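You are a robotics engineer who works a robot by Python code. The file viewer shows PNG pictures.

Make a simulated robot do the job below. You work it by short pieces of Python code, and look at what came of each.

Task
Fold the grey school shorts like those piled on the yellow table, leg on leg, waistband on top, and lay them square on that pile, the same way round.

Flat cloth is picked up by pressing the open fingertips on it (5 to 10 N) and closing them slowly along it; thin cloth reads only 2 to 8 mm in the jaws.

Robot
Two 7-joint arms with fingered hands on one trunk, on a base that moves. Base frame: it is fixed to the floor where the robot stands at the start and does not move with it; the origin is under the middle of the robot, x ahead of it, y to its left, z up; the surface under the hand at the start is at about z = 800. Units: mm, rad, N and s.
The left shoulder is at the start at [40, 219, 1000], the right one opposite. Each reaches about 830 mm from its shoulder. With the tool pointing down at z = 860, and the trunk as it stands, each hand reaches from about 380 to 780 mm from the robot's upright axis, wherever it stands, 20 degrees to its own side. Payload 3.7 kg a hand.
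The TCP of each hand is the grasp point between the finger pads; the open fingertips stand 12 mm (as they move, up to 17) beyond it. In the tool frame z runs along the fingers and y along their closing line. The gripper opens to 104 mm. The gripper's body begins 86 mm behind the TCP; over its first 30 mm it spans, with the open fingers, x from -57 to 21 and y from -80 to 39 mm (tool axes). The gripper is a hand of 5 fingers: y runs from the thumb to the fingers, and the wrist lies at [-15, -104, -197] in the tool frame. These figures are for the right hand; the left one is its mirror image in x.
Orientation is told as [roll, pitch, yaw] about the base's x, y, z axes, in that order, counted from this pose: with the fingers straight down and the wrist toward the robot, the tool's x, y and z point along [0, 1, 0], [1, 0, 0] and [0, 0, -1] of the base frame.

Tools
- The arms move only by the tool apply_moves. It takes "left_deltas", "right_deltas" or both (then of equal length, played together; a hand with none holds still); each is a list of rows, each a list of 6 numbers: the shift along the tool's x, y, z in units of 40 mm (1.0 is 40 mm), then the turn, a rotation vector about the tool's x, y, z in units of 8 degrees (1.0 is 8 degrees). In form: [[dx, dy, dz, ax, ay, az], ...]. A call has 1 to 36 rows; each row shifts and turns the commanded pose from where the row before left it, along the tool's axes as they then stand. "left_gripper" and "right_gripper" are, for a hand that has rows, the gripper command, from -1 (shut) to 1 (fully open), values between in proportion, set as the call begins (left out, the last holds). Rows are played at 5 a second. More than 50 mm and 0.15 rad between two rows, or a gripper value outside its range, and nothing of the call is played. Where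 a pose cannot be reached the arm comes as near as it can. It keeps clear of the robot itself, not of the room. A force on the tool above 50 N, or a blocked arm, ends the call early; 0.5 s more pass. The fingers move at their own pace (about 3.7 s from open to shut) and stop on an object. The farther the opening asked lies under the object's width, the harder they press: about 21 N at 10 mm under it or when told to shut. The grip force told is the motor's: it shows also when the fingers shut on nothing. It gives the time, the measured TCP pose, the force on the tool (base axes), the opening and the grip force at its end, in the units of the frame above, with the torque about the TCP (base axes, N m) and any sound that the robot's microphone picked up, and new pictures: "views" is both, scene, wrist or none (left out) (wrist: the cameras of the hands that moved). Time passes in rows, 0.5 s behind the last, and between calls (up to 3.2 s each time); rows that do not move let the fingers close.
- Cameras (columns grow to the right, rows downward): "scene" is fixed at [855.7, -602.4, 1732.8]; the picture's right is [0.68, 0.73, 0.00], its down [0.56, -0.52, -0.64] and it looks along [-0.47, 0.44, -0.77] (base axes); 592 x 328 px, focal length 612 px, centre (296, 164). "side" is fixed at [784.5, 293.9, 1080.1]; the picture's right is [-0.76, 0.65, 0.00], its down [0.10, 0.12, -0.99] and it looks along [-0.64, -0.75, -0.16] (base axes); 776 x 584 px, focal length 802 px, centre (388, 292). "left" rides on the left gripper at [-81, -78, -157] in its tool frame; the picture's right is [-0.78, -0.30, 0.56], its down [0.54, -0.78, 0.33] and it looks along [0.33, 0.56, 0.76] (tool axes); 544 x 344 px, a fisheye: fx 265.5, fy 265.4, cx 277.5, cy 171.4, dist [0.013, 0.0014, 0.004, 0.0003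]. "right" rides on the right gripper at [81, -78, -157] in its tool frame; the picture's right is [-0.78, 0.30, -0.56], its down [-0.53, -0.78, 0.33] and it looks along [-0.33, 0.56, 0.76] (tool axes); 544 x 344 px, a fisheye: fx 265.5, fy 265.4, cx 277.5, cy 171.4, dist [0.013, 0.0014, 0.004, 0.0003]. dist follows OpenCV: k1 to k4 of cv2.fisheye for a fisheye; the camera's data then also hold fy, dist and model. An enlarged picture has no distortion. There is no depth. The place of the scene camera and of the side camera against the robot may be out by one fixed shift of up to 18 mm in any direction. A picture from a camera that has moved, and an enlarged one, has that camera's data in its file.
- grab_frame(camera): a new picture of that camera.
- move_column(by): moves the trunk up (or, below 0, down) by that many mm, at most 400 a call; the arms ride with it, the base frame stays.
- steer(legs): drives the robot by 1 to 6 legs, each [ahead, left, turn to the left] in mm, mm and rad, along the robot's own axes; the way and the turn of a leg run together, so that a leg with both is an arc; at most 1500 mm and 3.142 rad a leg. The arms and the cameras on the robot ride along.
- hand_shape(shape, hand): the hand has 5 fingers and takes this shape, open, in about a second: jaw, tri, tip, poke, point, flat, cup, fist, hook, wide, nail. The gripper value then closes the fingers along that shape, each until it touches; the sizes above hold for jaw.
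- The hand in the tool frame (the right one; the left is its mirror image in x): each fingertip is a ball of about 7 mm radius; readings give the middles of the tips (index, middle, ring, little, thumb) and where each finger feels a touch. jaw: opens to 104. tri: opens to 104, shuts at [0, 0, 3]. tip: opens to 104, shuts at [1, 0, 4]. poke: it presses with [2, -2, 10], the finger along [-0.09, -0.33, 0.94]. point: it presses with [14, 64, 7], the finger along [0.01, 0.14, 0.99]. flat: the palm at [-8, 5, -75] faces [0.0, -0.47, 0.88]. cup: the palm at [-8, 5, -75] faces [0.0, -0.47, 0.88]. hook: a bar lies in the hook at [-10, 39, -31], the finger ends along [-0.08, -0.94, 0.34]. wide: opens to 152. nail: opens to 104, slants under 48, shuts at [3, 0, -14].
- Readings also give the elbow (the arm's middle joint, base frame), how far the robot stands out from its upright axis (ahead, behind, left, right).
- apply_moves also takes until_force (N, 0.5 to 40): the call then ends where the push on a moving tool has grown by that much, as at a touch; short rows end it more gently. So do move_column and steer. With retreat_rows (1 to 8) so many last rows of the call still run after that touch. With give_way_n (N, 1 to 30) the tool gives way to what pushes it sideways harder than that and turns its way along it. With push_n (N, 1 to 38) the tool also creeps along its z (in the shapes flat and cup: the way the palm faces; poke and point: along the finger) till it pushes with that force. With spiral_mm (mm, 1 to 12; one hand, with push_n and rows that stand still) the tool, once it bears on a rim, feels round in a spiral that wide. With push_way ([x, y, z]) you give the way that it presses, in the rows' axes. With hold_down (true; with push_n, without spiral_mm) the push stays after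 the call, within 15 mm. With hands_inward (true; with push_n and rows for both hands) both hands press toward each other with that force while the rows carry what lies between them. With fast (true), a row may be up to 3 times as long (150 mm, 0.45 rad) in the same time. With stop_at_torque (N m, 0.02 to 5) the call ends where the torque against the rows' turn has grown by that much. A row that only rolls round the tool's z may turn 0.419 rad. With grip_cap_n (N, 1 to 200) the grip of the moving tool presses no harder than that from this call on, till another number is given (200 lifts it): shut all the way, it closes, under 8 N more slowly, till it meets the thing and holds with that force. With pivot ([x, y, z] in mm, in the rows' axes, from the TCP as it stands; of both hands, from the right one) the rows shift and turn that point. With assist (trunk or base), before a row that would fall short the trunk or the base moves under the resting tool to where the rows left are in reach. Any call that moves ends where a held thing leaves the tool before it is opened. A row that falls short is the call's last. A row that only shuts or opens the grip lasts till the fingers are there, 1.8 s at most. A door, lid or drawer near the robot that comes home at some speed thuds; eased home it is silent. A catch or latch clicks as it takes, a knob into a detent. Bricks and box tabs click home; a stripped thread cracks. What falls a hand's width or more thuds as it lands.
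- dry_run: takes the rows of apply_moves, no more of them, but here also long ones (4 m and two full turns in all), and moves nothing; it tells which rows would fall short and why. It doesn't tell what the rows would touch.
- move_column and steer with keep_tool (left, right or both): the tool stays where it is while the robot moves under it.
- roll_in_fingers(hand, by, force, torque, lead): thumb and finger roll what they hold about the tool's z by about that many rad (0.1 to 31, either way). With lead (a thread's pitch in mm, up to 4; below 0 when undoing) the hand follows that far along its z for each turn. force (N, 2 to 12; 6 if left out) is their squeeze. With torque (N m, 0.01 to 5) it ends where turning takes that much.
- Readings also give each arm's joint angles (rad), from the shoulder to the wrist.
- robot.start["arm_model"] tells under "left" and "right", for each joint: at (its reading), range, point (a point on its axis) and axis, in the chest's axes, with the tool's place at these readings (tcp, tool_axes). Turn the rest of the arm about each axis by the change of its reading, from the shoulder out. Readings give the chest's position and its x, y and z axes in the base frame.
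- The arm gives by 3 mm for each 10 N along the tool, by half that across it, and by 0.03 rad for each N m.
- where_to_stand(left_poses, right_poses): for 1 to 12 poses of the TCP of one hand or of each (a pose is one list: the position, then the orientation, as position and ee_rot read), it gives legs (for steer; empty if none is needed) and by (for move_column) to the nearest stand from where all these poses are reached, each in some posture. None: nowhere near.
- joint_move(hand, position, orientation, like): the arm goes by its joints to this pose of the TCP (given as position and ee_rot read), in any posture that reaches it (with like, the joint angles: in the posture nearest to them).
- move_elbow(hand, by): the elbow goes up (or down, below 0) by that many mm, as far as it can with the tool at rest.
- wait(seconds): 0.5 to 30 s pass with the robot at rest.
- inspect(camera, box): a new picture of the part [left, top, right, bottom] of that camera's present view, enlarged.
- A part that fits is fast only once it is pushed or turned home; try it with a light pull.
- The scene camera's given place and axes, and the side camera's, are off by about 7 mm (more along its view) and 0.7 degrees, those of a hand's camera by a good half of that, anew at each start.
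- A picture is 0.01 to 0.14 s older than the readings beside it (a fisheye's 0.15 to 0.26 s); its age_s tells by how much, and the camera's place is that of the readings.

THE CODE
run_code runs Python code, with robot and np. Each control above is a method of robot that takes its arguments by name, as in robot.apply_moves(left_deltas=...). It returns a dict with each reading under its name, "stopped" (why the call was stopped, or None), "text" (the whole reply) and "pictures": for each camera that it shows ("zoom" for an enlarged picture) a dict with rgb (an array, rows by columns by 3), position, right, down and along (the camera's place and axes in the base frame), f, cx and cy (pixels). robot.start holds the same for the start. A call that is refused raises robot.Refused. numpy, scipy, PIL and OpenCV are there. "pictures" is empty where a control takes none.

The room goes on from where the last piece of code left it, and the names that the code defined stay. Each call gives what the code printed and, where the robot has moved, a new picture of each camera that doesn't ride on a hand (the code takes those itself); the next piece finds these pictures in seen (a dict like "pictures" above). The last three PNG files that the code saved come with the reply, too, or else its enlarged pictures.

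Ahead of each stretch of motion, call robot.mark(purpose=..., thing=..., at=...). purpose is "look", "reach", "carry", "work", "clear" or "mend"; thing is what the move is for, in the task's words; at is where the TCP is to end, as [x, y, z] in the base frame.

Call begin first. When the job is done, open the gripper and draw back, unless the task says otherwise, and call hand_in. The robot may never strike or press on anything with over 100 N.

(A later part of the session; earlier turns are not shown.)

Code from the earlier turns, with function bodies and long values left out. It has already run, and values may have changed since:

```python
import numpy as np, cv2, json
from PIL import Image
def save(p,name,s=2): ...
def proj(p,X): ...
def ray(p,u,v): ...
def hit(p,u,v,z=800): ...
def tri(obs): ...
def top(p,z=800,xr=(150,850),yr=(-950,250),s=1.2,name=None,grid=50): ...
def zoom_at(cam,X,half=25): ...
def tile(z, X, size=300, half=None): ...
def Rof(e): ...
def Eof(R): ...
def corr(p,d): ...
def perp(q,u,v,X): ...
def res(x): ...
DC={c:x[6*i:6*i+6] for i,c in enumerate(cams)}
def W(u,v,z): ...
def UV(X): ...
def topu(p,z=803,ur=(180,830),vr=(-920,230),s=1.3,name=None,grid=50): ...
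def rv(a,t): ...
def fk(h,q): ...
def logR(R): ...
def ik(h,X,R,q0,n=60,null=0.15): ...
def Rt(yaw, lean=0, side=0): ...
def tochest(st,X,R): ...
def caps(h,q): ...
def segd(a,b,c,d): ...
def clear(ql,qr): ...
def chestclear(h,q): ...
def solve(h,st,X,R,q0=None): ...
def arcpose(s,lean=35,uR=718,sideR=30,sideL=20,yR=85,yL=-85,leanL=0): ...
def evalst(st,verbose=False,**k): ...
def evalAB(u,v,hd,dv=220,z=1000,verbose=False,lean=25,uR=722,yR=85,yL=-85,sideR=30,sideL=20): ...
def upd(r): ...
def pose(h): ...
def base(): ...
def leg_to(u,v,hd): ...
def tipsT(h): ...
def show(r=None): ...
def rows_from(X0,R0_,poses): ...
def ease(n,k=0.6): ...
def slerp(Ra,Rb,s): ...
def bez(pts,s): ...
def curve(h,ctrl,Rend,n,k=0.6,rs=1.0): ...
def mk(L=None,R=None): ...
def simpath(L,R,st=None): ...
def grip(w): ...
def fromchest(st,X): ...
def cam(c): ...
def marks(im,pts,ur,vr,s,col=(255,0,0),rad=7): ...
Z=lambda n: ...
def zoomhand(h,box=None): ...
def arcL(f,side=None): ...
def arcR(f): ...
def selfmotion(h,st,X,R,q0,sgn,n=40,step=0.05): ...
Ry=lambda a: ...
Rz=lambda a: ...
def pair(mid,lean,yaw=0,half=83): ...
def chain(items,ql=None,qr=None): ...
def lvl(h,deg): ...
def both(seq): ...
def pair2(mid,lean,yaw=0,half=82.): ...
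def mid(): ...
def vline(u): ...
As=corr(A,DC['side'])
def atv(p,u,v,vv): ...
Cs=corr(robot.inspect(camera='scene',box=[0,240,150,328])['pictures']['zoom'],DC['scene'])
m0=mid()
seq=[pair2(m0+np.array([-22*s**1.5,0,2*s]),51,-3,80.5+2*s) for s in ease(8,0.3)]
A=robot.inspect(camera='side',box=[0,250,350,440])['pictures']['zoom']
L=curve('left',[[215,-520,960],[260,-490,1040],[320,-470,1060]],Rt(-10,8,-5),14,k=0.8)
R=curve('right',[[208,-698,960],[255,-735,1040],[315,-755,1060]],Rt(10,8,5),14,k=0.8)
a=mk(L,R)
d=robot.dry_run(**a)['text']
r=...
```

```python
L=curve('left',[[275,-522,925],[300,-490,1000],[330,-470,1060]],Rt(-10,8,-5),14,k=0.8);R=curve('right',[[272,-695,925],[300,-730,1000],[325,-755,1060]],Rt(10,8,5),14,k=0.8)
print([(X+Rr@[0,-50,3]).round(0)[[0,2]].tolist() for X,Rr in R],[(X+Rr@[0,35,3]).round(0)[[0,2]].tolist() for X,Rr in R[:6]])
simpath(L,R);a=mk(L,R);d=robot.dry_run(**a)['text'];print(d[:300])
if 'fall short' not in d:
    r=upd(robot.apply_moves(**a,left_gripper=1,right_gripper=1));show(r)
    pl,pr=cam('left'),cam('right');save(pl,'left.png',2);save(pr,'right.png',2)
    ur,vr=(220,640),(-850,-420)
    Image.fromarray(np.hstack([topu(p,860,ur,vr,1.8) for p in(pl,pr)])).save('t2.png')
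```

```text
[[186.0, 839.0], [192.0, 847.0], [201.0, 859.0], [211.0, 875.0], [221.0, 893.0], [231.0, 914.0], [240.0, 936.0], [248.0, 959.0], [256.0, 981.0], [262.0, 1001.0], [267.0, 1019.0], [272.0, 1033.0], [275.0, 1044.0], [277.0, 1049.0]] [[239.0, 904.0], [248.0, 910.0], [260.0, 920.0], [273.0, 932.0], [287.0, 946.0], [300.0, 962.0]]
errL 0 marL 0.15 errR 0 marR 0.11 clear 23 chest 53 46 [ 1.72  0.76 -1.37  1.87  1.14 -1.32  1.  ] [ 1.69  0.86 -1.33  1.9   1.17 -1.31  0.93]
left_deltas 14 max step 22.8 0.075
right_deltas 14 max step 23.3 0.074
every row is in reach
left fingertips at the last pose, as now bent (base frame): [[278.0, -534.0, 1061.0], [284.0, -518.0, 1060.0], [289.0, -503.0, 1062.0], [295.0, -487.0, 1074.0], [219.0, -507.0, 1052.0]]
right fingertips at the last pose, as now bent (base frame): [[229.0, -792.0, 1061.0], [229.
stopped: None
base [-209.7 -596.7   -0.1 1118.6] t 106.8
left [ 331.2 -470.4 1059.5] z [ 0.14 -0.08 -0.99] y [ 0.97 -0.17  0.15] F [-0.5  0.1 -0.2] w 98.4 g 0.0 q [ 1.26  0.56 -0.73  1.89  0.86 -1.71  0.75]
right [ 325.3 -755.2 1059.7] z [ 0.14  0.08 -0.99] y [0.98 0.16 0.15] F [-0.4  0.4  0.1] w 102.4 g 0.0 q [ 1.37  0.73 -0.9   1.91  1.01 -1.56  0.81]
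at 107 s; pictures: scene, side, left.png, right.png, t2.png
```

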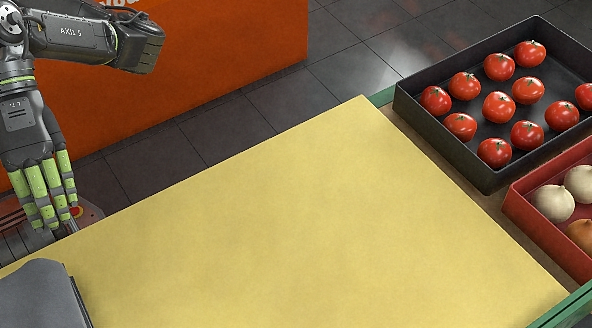

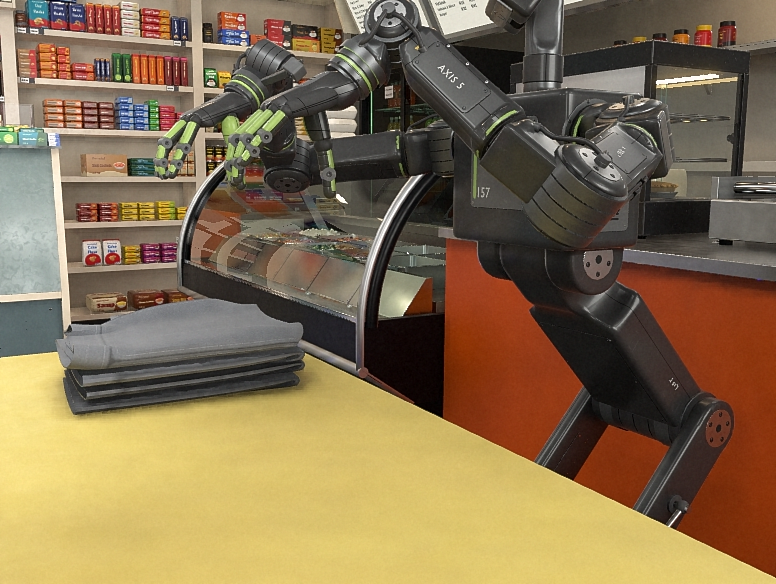

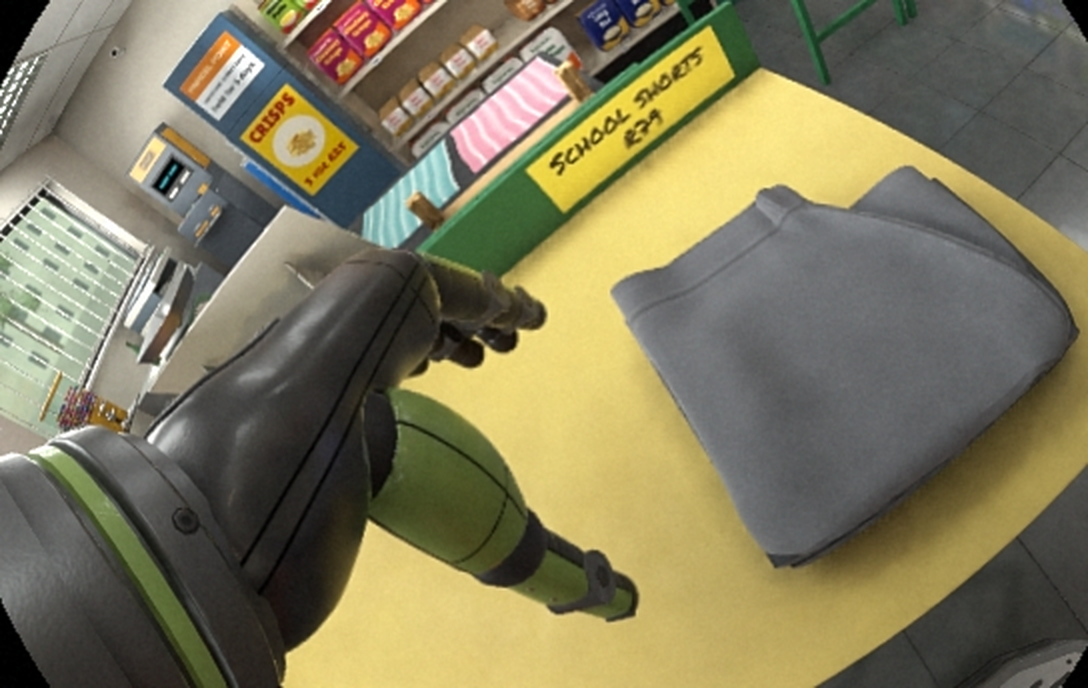

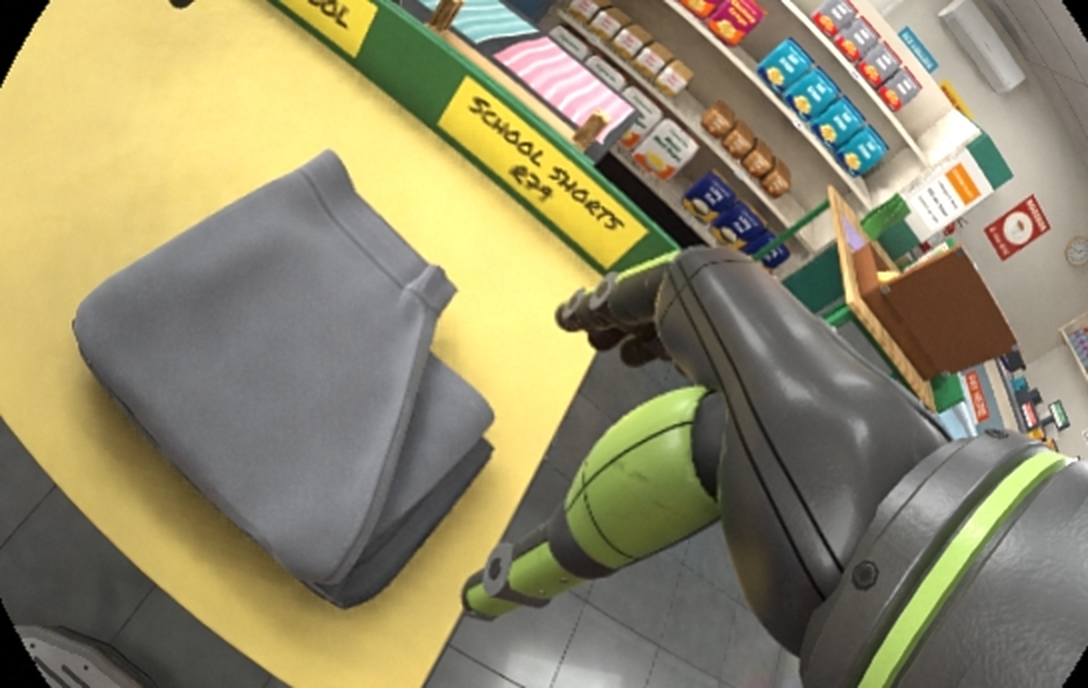

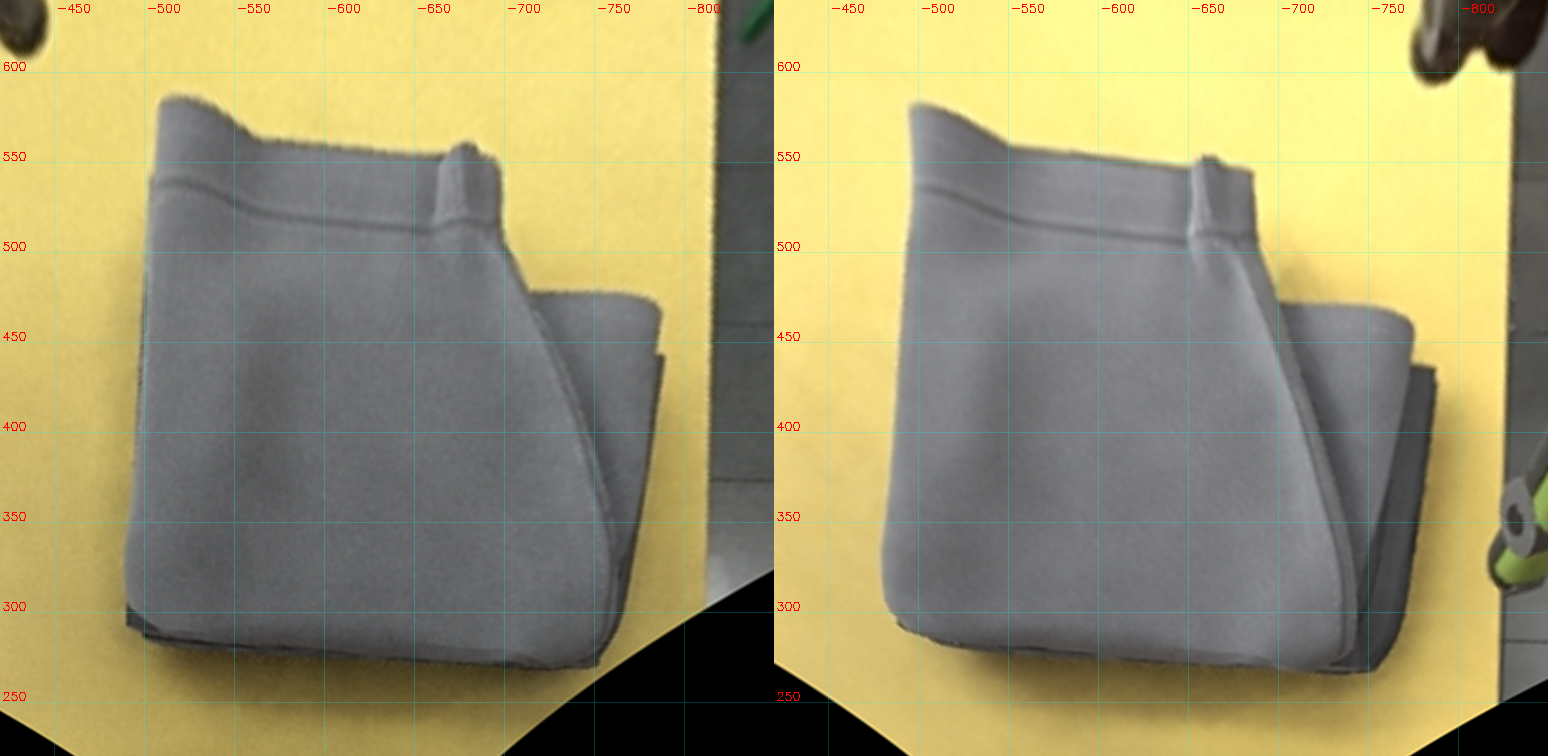

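```python
save(robot.inspect(camera='right',box=[130,120,270,310])['pictures']['zoom'],'t1.png',2)
save(robot.inspect(camera='left',box=[295,60,544,300])['pictures']['zoom'],'t2.png',2)
save(robot.inspect(camera='side',box=[40,280,320,430])['pictures']['zoom'],'t3.png',1.6)
```

```text
at 107 s; pictures: t1.png, t2.png, t3.png
```

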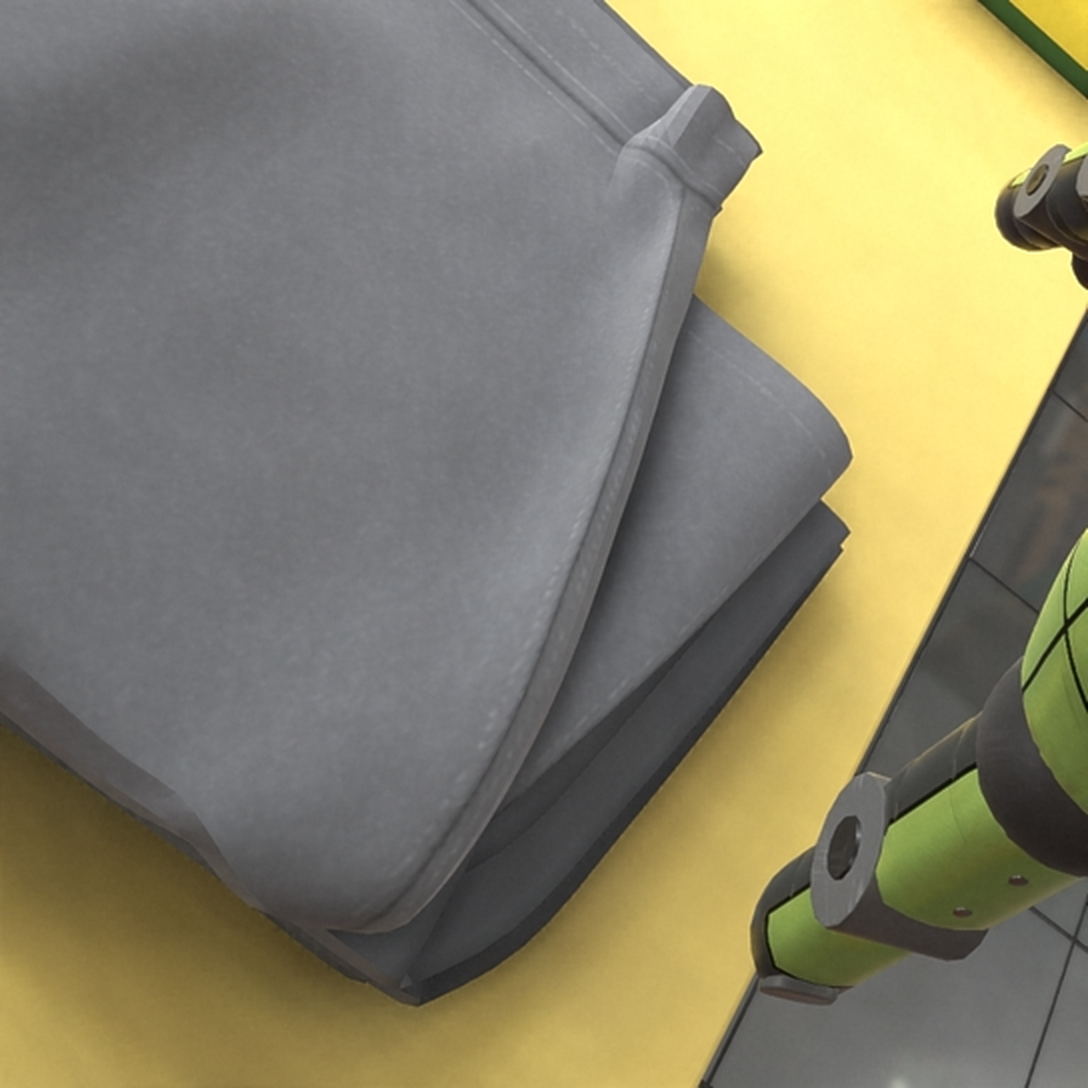

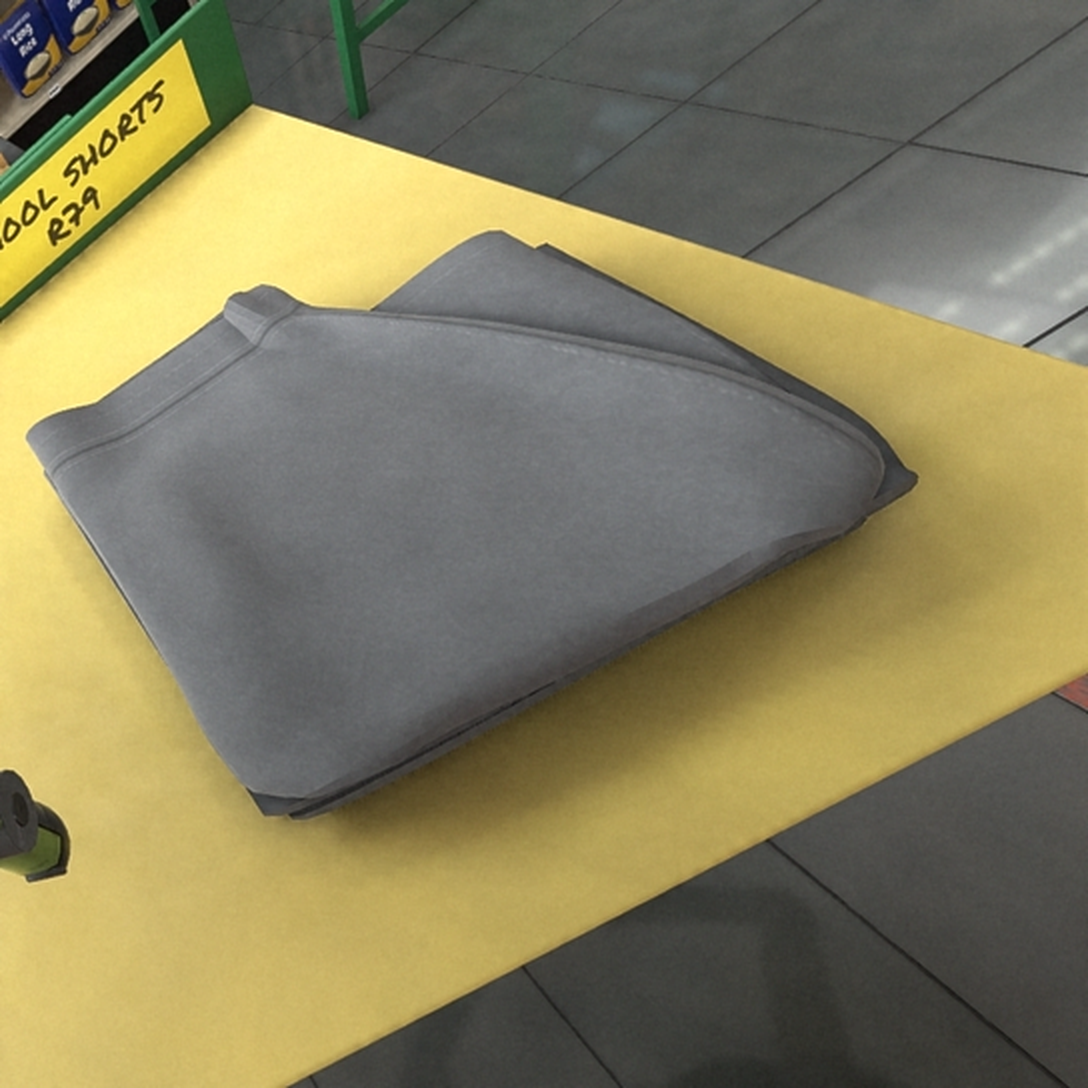

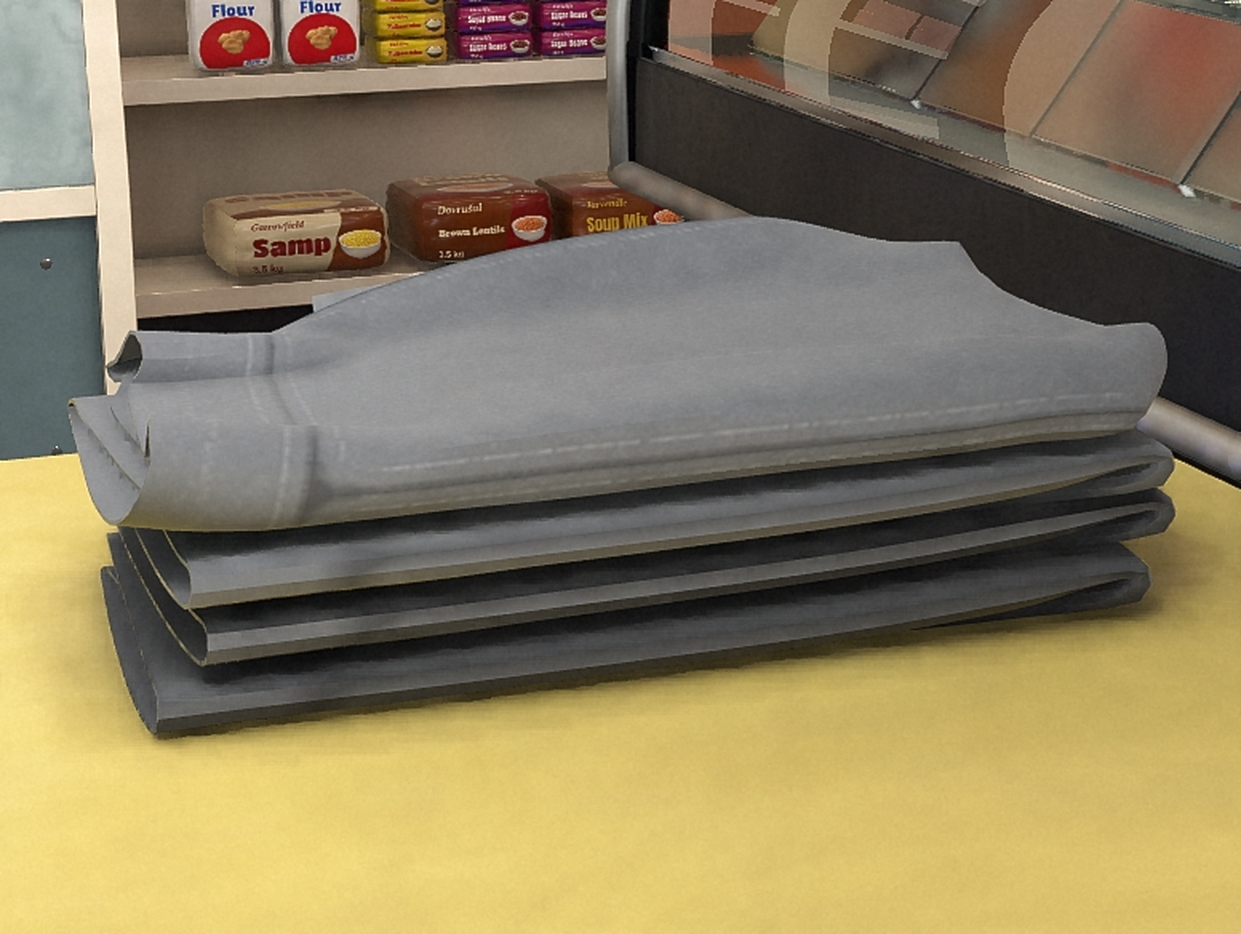

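```python
zs=corr(robot.inspect(camera='side',box=[40,280,320,430])['pictures']['zoom'],DC['side'])
zr=robot.inspect(camera='right',box=[130,120,270,310])['pictures']['zoom'];zl=robot.inspect(camera='left',box=[295,60,544,300])['pictures']['zoom']
for n,uv,vs in[('hump',(770,217),(-730,-745)),('hump2',(560,243),(-715,-735)),('ridge R',(958,241),(-685,-700)),('hem corner',(314,296),(-765,-780)),('left near top',(1140,323),(-495,-520)),('waist left top',(72,399),(-510,-540)),('waist left bottom',(122,526),(-497,-510)),('pleat',(135,331),(-660,-675))]:
    print(n,[atv(zs,uv[0]/1.6,uv[1]/1.6,v) for v in vs])
X,e=tri([(zr,852/2,456/2),(zl,520/2,241/2)]);print('hem corner',UV(X).round(0),e)
X,e=tri([(zr,849/2,531/2),(zl,547/2,244/2)]);print('pile hem corner',UV(X).round(0),e)
X,e=tri([(zr,415/2,1003/2),(zl,917/2,478/2)]);print('pile near right',UV(X).round(0),e)
g=lambda z,n:Image.fromarray(np.clip((z['rgb'].astype(float)-30)*2.2,0,255).astype(np.uint8)).resize((1088,1088),Image.LANCZOS).save(n)
g(robot.inspect(camera='right',box=[160,190,260,310])['pictures']['zoom'],'t1.png')
```

```text
hump [array([ 324., -730.,  879.]), array([ 319., -745.,  877.])]
hump2 [array([ 399., -715.,  879.]), array([ 393., -735.,  876.])]
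ridge R [array([ 275., -685.,  874.]), array([ 269., -700.,  871.])]
hem corner [array([ 465., -765.,  860.]), array([ 462., -780.,  857.])]
left near top [array([ 298., -495.,  881.]), array([ 286., -520.,  876.])]
waist left top [array([ 580., -510.,  886.]), array([ 575., -540.,  880.])]
waist left bottom [array([ 572., -497.,  856.]), array([ 570., -510.,  853.])]
pleat [array([ 539., -660.,  873.]), array([ 536., -675.,  871.])]
hem corner [ 443. -772.  879.] [np.float64(2.9), np.float64(2.9)]
pile hem corner [ 440. -790.  857.] [np.float64(2.0), np.float64(2.0)]
pile near right [ 270. -754.  855.] [np.float64(1.2), np.float64(1.2)]
at 107 s; pictures: t1.png
```

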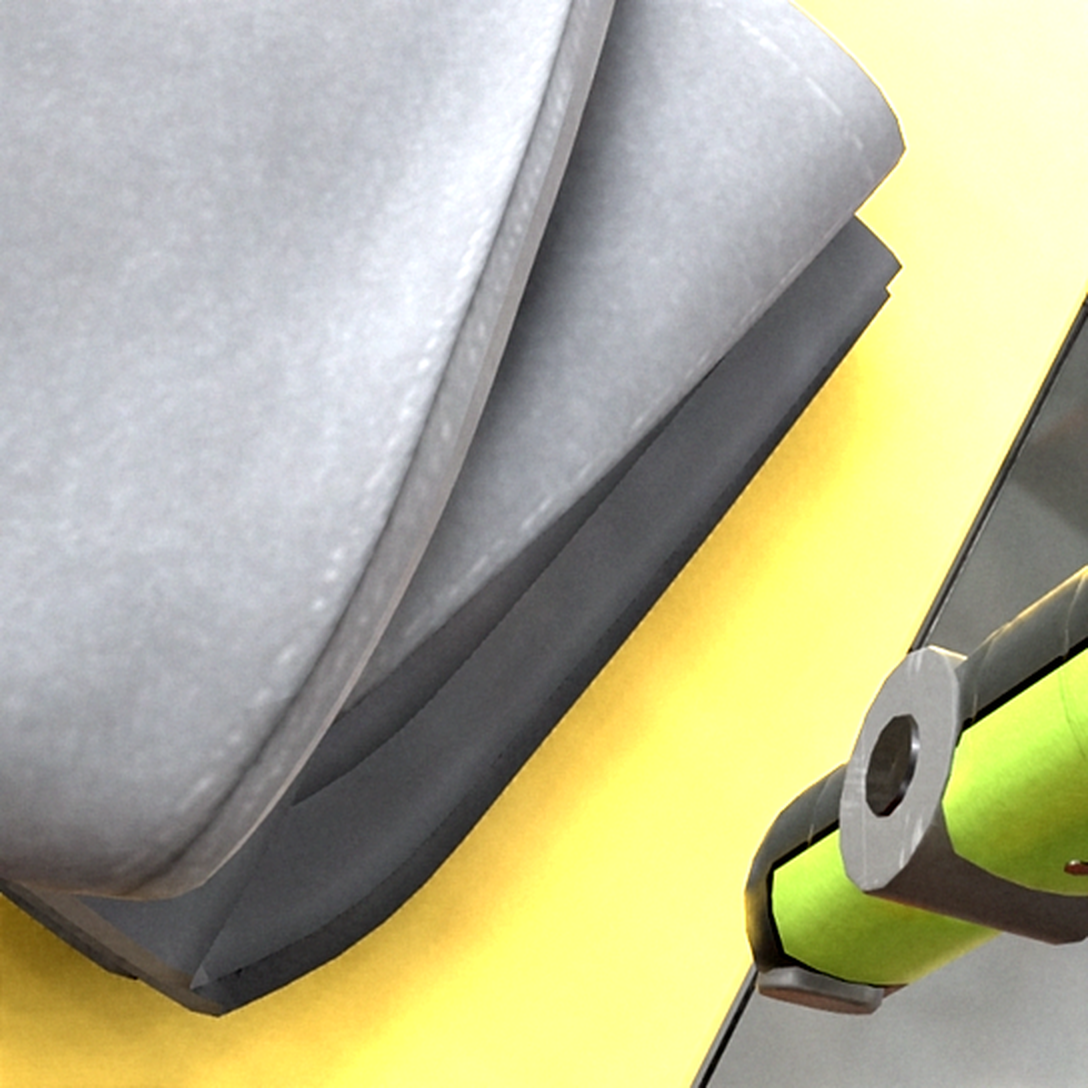

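Request:
hand_in()

```text
Handed in.
```

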